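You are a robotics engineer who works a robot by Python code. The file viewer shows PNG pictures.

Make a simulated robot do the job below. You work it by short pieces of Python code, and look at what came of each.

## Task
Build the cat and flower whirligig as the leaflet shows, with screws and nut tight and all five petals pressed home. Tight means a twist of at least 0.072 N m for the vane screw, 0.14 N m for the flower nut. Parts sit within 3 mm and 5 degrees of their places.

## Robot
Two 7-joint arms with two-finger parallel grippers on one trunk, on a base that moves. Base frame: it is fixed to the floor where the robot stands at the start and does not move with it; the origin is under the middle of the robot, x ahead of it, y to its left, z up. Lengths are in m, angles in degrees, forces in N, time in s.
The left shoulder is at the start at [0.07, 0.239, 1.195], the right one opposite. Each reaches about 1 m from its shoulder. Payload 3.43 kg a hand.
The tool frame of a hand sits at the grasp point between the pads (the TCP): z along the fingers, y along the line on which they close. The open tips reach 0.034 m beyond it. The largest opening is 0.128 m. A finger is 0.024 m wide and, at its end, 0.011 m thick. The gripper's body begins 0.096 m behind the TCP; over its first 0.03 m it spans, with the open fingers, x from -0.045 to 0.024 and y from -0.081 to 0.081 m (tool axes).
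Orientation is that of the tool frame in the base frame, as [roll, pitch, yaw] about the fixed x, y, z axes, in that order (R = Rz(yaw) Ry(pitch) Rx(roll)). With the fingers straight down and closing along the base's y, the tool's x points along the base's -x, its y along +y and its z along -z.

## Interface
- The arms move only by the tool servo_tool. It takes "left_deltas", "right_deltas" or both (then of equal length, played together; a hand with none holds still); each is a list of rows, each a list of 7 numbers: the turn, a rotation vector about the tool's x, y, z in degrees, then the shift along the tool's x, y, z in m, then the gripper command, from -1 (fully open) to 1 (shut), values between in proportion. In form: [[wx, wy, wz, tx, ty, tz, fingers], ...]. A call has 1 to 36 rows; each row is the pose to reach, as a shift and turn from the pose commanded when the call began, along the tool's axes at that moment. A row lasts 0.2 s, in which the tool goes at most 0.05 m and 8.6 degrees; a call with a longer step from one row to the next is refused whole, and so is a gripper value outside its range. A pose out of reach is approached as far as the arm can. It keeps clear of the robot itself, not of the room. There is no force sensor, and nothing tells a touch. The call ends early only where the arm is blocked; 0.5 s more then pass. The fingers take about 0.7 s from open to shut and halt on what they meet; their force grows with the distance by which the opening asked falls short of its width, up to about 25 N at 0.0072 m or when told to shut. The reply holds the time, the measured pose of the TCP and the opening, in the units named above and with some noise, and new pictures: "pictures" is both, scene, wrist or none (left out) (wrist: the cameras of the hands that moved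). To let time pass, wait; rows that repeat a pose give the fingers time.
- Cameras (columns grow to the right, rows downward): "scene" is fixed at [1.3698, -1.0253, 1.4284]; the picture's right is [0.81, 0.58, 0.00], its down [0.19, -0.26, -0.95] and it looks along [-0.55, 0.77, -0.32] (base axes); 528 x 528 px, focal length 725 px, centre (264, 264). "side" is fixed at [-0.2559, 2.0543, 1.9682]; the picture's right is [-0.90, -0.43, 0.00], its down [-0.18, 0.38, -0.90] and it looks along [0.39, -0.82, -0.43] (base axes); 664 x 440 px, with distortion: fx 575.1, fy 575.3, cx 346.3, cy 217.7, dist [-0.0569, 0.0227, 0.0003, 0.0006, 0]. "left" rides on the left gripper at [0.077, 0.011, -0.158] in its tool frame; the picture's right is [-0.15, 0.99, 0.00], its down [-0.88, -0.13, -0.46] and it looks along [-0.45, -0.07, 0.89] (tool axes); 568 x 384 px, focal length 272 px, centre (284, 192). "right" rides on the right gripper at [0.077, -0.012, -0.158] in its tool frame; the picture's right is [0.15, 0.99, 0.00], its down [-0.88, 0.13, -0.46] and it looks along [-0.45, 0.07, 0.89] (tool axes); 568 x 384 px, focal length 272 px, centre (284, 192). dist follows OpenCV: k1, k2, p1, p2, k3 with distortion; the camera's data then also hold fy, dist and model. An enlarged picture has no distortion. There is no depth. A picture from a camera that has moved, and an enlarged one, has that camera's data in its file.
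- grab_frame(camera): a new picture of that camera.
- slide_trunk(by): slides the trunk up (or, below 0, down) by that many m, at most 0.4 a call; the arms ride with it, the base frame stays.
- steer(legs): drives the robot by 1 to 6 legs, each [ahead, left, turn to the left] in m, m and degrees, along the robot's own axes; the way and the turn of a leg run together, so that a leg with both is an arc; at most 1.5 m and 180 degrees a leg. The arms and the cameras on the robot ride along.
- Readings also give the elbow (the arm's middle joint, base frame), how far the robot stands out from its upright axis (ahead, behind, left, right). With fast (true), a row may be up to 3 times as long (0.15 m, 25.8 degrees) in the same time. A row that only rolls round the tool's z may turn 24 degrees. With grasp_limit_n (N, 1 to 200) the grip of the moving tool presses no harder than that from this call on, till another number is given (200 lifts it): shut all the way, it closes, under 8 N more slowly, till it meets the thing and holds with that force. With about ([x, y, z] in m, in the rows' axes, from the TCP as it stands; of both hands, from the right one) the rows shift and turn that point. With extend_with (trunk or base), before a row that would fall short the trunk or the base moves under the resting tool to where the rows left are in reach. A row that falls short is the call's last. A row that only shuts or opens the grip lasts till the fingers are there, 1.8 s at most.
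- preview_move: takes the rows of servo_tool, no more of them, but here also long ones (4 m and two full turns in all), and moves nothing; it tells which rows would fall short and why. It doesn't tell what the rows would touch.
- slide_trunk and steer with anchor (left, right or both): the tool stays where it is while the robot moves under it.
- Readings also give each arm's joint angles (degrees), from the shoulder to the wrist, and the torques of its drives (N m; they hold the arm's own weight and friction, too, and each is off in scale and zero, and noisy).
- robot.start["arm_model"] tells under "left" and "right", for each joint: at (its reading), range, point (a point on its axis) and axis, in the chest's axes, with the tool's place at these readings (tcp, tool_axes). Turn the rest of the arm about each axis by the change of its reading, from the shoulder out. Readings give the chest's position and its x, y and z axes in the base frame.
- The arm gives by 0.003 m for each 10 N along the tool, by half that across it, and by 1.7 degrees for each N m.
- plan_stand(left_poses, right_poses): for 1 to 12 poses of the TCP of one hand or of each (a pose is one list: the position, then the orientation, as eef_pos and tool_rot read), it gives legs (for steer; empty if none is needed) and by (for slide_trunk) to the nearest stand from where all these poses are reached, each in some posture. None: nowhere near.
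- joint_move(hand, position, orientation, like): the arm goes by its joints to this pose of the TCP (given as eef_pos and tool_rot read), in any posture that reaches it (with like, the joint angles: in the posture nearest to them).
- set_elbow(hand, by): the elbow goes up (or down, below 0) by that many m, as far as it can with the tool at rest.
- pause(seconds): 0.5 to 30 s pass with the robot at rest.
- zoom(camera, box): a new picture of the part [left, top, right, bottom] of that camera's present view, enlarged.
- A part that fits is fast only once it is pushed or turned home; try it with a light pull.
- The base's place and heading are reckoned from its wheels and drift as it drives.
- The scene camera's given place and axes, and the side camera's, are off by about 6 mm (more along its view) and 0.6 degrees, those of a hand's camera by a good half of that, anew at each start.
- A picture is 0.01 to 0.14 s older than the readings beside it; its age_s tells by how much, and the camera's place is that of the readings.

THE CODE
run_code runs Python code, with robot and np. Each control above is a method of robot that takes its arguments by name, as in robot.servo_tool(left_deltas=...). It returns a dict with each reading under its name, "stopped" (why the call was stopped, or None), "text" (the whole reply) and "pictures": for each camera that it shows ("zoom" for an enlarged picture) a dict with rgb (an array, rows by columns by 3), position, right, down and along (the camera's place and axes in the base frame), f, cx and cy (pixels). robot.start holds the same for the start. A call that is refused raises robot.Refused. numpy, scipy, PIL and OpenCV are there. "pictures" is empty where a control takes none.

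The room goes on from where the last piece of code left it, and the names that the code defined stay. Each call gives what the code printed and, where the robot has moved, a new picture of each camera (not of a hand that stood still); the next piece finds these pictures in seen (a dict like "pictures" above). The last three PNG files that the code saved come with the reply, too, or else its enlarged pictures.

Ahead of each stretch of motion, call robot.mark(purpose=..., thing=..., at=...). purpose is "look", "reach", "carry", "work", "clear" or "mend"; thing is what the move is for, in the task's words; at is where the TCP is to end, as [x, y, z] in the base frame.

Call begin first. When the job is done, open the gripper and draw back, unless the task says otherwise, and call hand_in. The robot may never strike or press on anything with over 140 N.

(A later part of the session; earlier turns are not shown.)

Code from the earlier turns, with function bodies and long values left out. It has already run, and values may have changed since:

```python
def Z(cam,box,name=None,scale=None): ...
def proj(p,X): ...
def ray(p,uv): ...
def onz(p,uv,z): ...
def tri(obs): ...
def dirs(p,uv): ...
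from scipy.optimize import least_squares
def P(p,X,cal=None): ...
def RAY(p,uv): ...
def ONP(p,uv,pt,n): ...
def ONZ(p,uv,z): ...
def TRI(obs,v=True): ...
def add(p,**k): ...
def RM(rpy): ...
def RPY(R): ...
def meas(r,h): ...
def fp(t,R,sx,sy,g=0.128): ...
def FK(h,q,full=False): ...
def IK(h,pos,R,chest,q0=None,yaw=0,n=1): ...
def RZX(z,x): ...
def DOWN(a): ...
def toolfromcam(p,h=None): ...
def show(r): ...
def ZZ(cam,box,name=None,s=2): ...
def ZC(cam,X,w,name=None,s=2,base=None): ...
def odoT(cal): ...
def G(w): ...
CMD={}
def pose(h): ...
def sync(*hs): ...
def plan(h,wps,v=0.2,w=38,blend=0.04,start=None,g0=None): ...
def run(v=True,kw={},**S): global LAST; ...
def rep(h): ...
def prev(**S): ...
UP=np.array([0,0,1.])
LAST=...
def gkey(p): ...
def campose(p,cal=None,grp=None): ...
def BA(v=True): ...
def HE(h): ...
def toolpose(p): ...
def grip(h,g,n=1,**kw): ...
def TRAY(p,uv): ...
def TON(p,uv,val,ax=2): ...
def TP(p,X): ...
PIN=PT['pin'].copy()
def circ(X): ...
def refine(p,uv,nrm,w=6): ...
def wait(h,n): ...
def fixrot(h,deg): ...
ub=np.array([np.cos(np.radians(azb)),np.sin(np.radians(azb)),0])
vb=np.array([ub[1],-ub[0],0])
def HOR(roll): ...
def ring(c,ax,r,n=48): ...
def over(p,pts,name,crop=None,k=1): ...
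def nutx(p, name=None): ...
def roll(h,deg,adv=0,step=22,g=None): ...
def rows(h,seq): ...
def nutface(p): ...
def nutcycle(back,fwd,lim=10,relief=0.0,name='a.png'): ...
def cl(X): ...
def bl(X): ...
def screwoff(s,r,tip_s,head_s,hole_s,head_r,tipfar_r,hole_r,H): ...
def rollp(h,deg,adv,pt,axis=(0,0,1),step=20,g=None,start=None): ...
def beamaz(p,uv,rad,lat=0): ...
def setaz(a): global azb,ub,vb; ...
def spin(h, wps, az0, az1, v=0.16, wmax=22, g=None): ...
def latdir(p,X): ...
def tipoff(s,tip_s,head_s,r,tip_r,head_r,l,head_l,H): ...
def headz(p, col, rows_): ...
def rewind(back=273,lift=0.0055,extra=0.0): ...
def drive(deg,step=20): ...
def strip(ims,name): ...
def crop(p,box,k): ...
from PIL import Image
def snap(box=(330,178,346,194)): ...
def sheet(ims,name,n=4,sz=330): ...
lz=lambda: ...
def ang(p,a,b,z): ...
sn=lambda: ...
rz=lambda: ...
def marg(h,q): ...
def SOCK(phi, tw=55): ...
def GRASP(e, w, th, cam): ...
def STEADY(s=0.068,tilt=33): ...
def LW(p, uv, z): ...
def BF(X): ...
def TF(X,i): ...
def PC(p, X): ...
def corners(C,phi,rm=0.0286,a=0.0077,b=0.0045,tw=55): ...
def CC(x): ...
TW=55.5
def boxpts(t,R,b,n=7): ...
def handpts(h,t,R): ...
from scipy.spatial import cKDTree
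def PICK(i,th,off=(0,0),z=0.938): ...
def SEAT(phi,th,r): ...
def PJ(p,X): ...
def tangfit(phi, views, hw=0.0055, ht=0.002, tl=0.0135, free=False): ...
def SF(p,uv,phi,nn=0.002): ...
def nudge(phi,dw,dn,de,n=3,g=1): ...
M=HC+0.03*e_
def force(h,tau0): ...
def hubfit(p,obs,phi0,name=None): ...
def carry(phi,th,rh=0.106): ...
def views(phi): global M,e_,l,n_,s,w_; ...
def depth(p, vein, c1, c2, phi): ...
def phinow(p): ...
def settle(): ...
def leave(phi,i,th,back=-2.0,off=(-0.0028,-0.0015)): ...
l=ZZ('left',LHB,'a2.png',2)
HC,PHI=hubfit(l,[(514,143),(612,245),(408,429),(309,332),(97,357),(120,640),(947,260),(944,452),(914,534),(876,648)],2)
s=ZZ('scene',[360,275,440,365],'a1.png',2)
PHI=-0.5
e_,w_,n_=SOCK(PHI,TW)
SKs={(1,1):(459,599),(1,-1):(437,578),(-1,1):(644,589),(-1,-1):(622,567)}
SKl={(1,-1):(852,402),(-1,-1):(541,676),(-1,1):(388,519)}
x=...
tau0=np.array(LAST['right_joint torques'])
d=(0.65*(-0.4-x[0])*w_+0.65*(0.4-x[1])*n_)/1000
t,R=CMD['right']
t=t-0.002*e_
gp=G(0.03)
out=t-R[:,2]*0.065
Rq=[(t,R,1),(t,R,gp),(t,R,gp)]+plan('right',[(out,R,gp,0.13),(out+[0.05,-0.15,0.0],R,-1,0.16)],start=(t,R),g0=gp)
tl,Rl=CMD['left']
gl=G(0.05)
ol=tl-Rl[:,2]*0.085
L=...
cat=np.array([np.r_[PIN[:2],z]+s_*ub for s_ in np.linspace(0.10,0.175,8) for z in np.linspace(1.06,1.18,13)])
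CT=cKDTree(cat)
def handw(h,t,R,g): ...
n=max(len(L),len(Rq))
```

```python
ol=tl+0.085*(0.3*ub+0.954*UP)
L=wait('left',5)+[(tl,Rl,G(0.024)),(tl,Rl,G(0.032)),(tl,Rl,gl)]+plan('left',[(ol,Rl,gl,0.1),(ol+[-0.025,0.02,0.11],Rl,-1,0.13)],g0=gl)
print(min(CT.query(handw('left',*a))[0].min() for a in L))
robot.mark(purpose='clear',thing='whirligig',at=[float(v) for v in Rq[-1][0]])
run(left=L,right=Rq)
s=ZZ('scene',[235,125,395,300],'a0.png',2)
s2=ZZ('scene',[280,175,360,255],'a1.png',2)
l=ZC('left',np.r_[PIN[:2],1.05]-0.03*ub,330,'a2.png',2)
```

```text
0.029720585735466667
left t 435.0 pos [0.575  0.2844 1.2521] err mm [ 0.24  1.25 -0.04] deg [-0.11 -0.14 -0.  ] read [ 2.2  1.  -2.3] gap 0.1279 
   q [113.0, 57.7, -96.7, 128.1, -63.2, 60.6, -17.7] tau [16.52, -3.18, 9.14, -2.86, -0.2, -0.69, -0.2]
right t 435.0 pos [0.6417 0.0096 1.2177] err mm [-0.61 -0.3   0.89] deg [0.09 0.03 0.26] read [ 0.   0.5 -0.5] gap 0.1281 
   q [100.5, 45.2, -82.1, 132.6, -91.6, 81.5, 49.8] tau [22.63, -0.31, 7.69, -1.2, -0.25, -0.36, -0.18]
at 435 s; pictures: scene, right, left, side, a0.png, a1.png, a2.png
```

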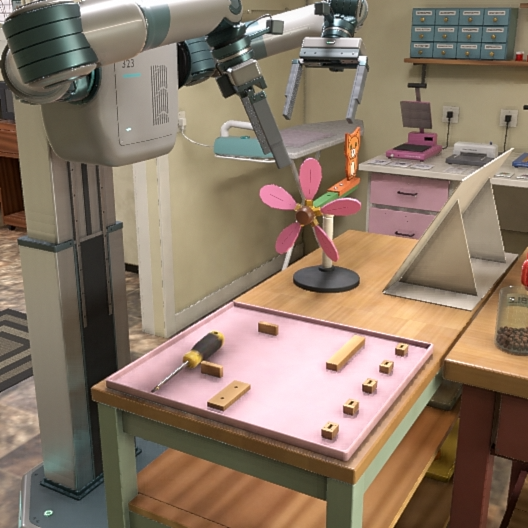

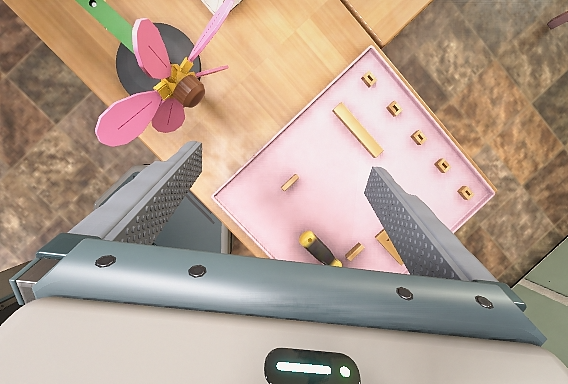

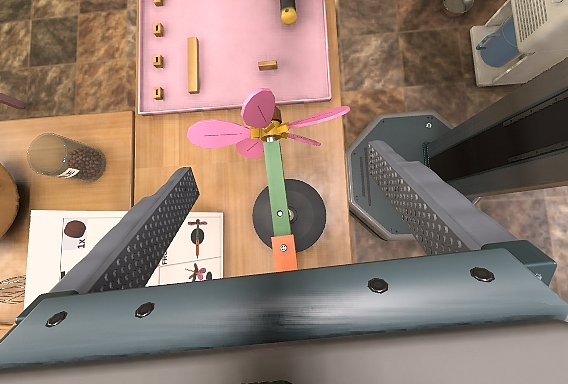

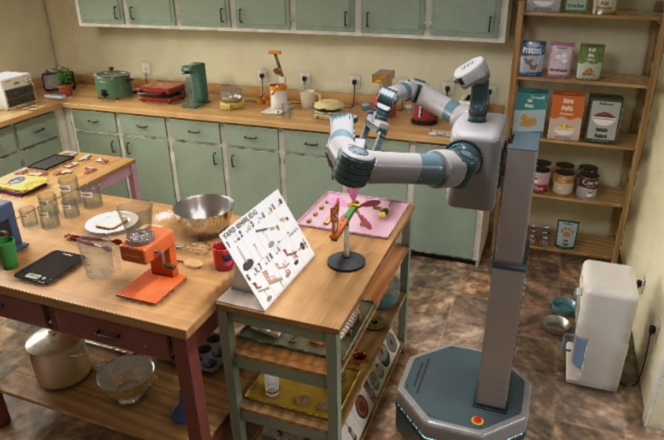

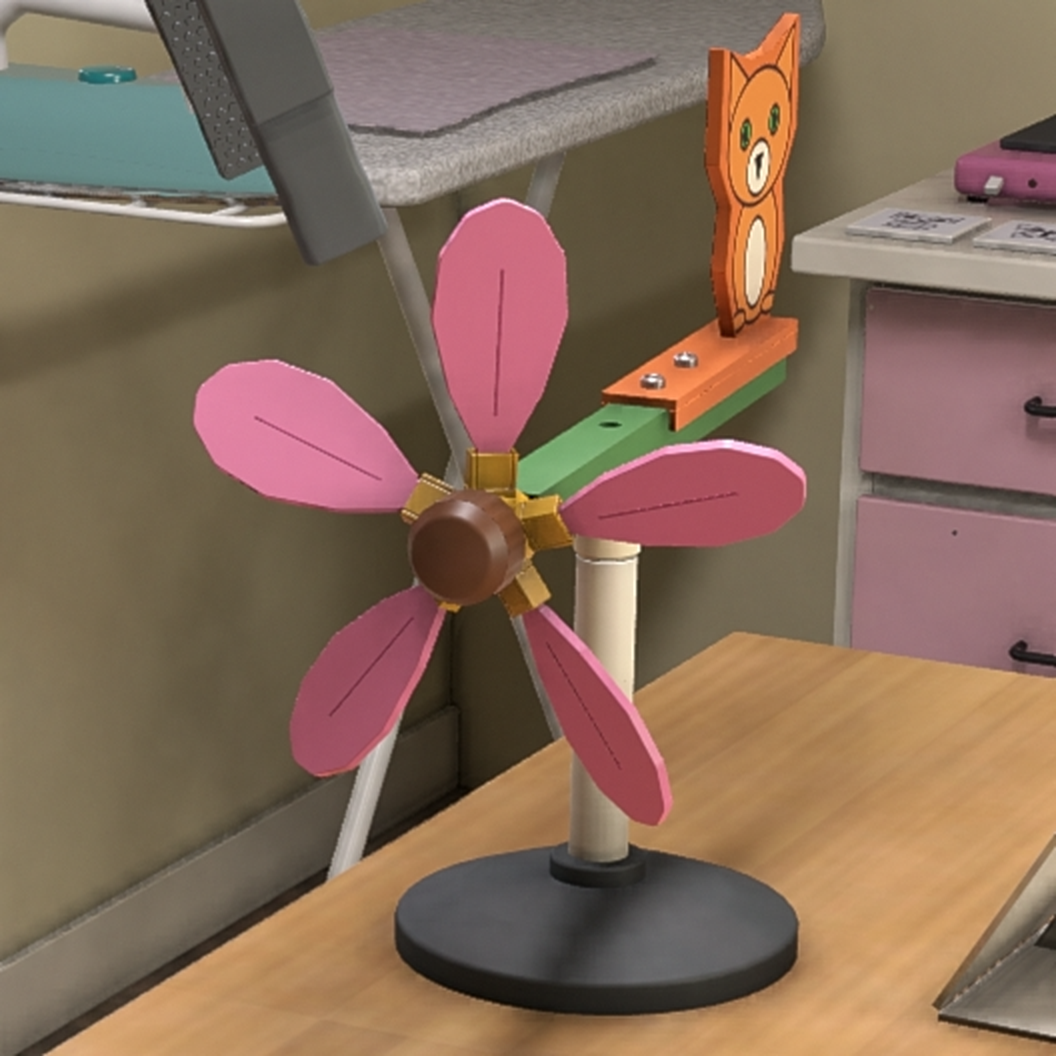

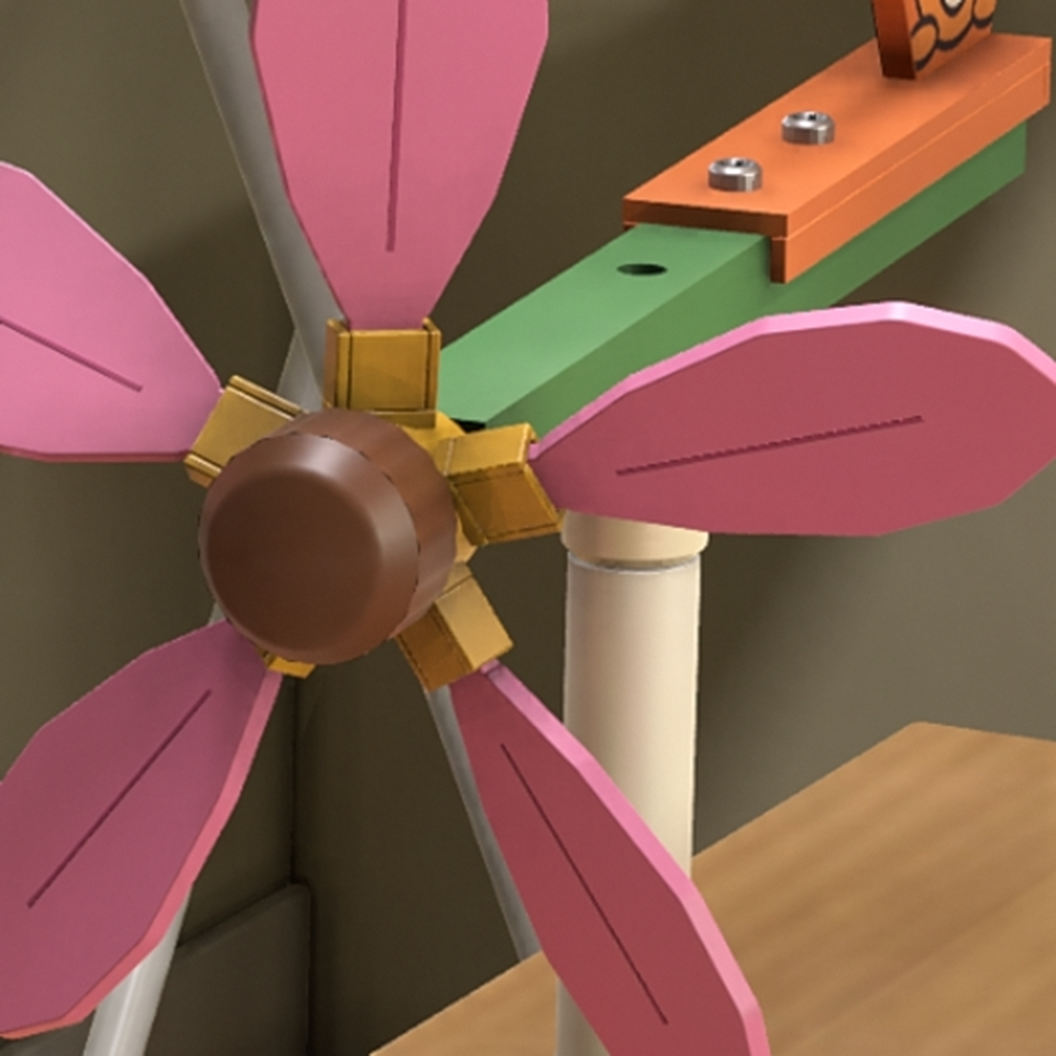

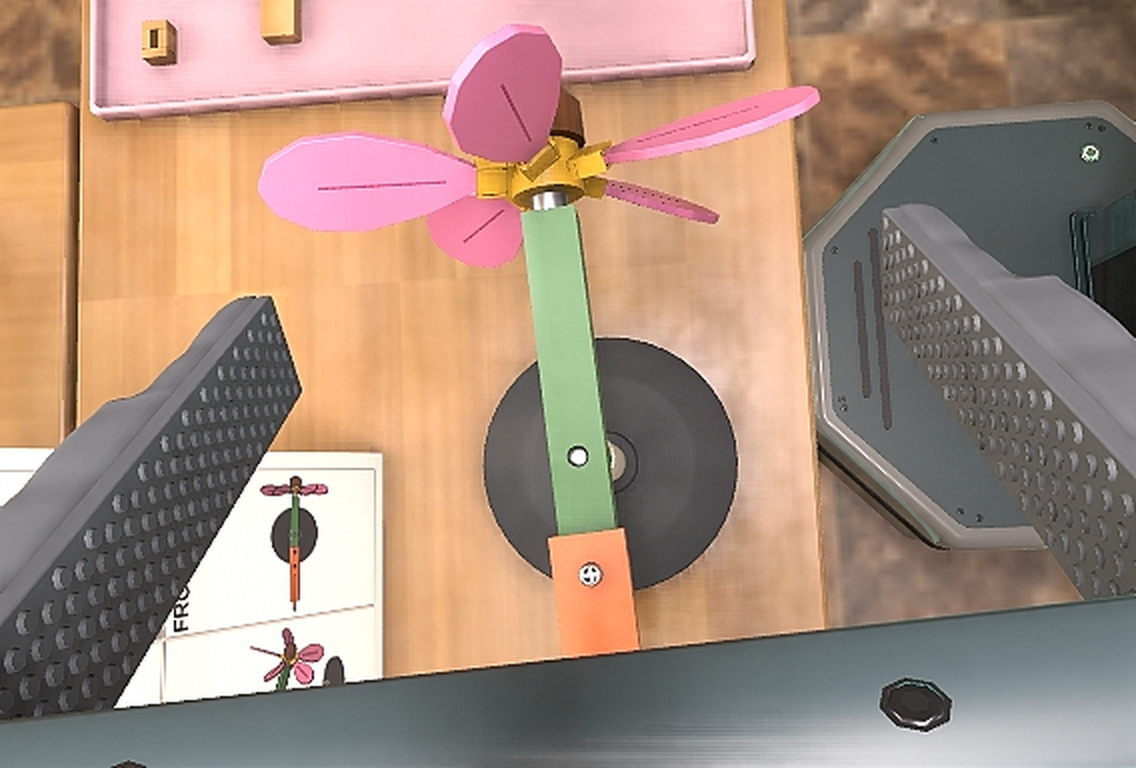

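```python
print('beam az, tail z',beamaz(s2,(1050,38),0.1723,0.0143))
vi=[(391,250),(617,472),(503,744),(209,691),(141,390)];vo=[None,(921,418),(666,1023),(29,906),None]
def f(x):
    C=HC+x[0]*vb/1000+x[1]*UP/1000;o=[]
    for k in range(5):
        e,w,n=SOCK(x[2]+72*k,TW);o+=list(P(s2,C+x[3]/1000*e+0.0022*n)-vi[k])
        if vo[k]: o+=list(P(s2,C+x[4]/1000*e+0.0022*n)-vo[k])
    return np.array(o)
ft=least_squares(f,[0,0,1,41,86]);print(np.round(ft.x,2),'residuals mm',np.round(ft.fun/6.4,1))
now={c:robot.grab_frame(camera=c)['pictures'][c]['rgb'] for c in('scene','side')}
st=robot.start['pictures']
Image.fromarray(np.hstack([st['scene']['rgb'],now['scene']])).save('a0.png')
Image.fromarray(np.hstack([st['side']['rgb'],now['side']])).save('a1.png')
z=ZZ('side',[210,170,420,320],'a2.png',2)
d=ZZ('scene',[130,300,290,420]);print('tip',ONZ(d,(141,744),0.870))
```

```text
beam az, tail z (np.float64(100.87738452635371), np.float64(1.0656593467105817))
[ 0.73 -2.86  1.51 41.07 90.48] residuals mm [ 0.1 -0.1  0.1  0.1 -0.  -0.3 -0.3  0.2 -0.2  0.   0.2 -0.   0.1  0.2  0.1 -0.2]
tip [ 0.6447 -0.3126  0.87  ]
at 435 s; pictures: a0.png, a1.png, a2.png
```

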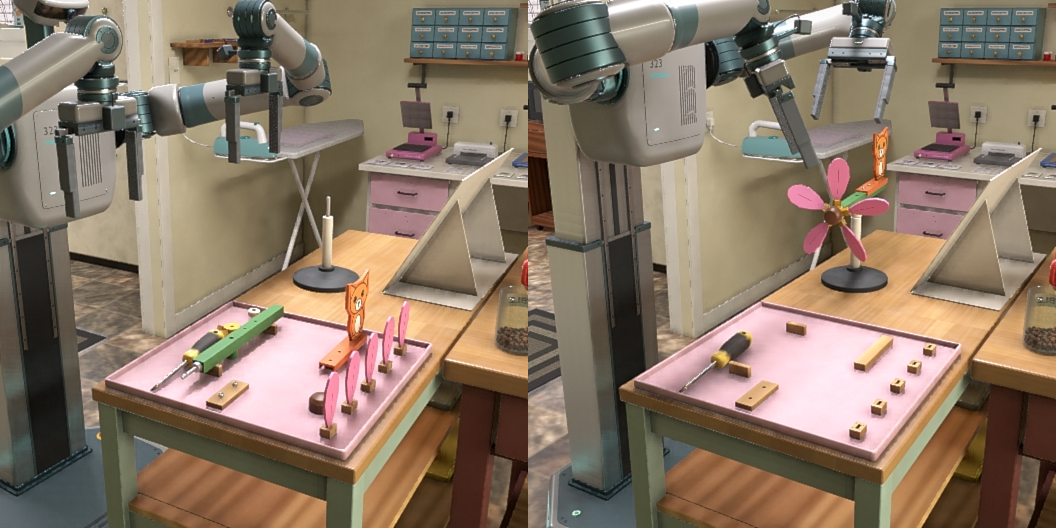

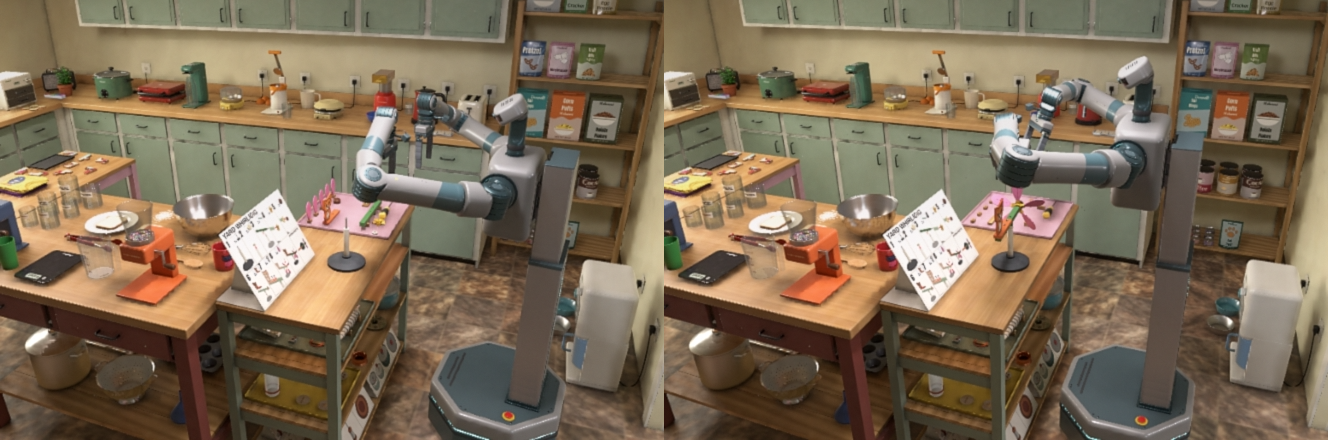

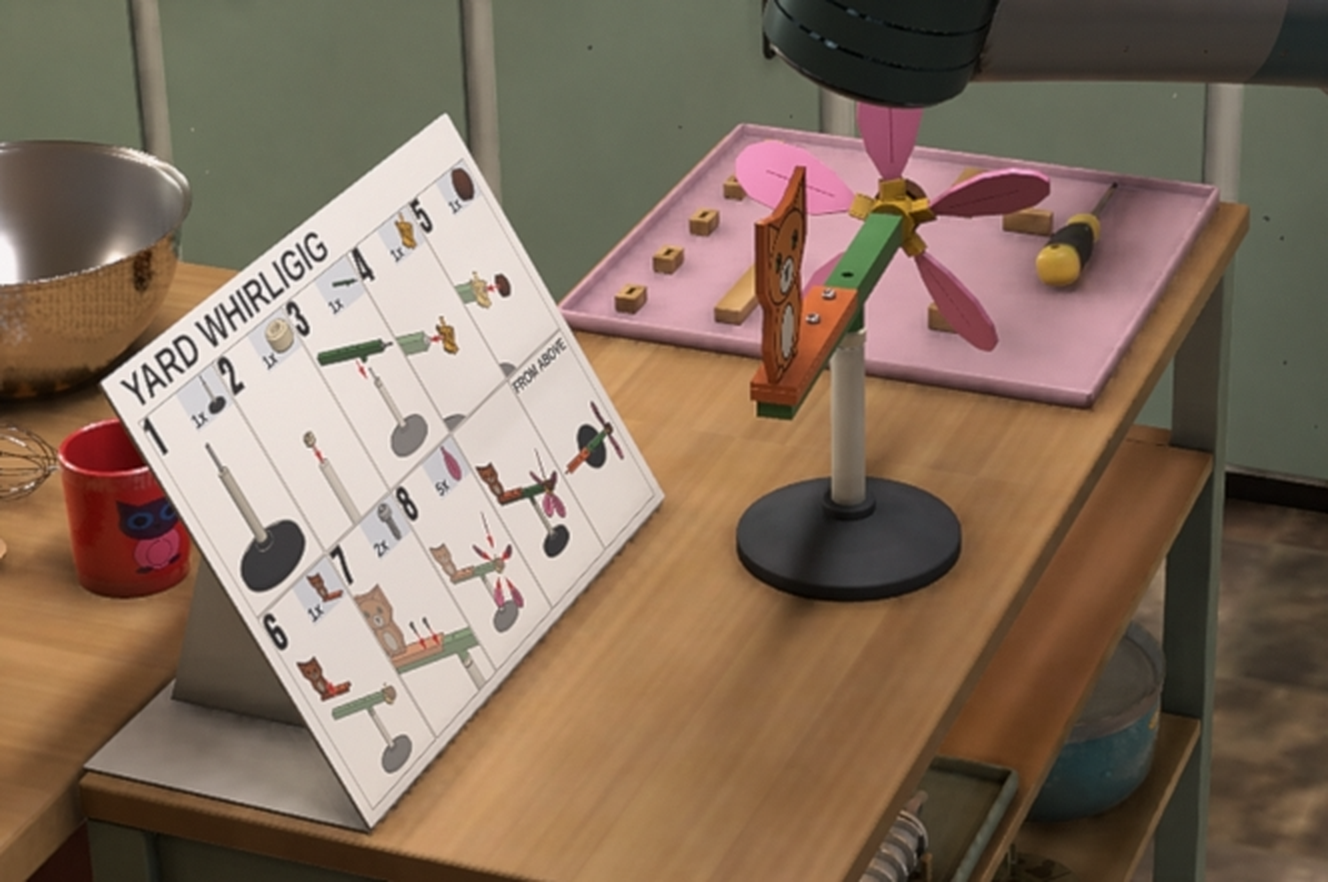

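Request:
hand_in()

```text
Handed in.
```

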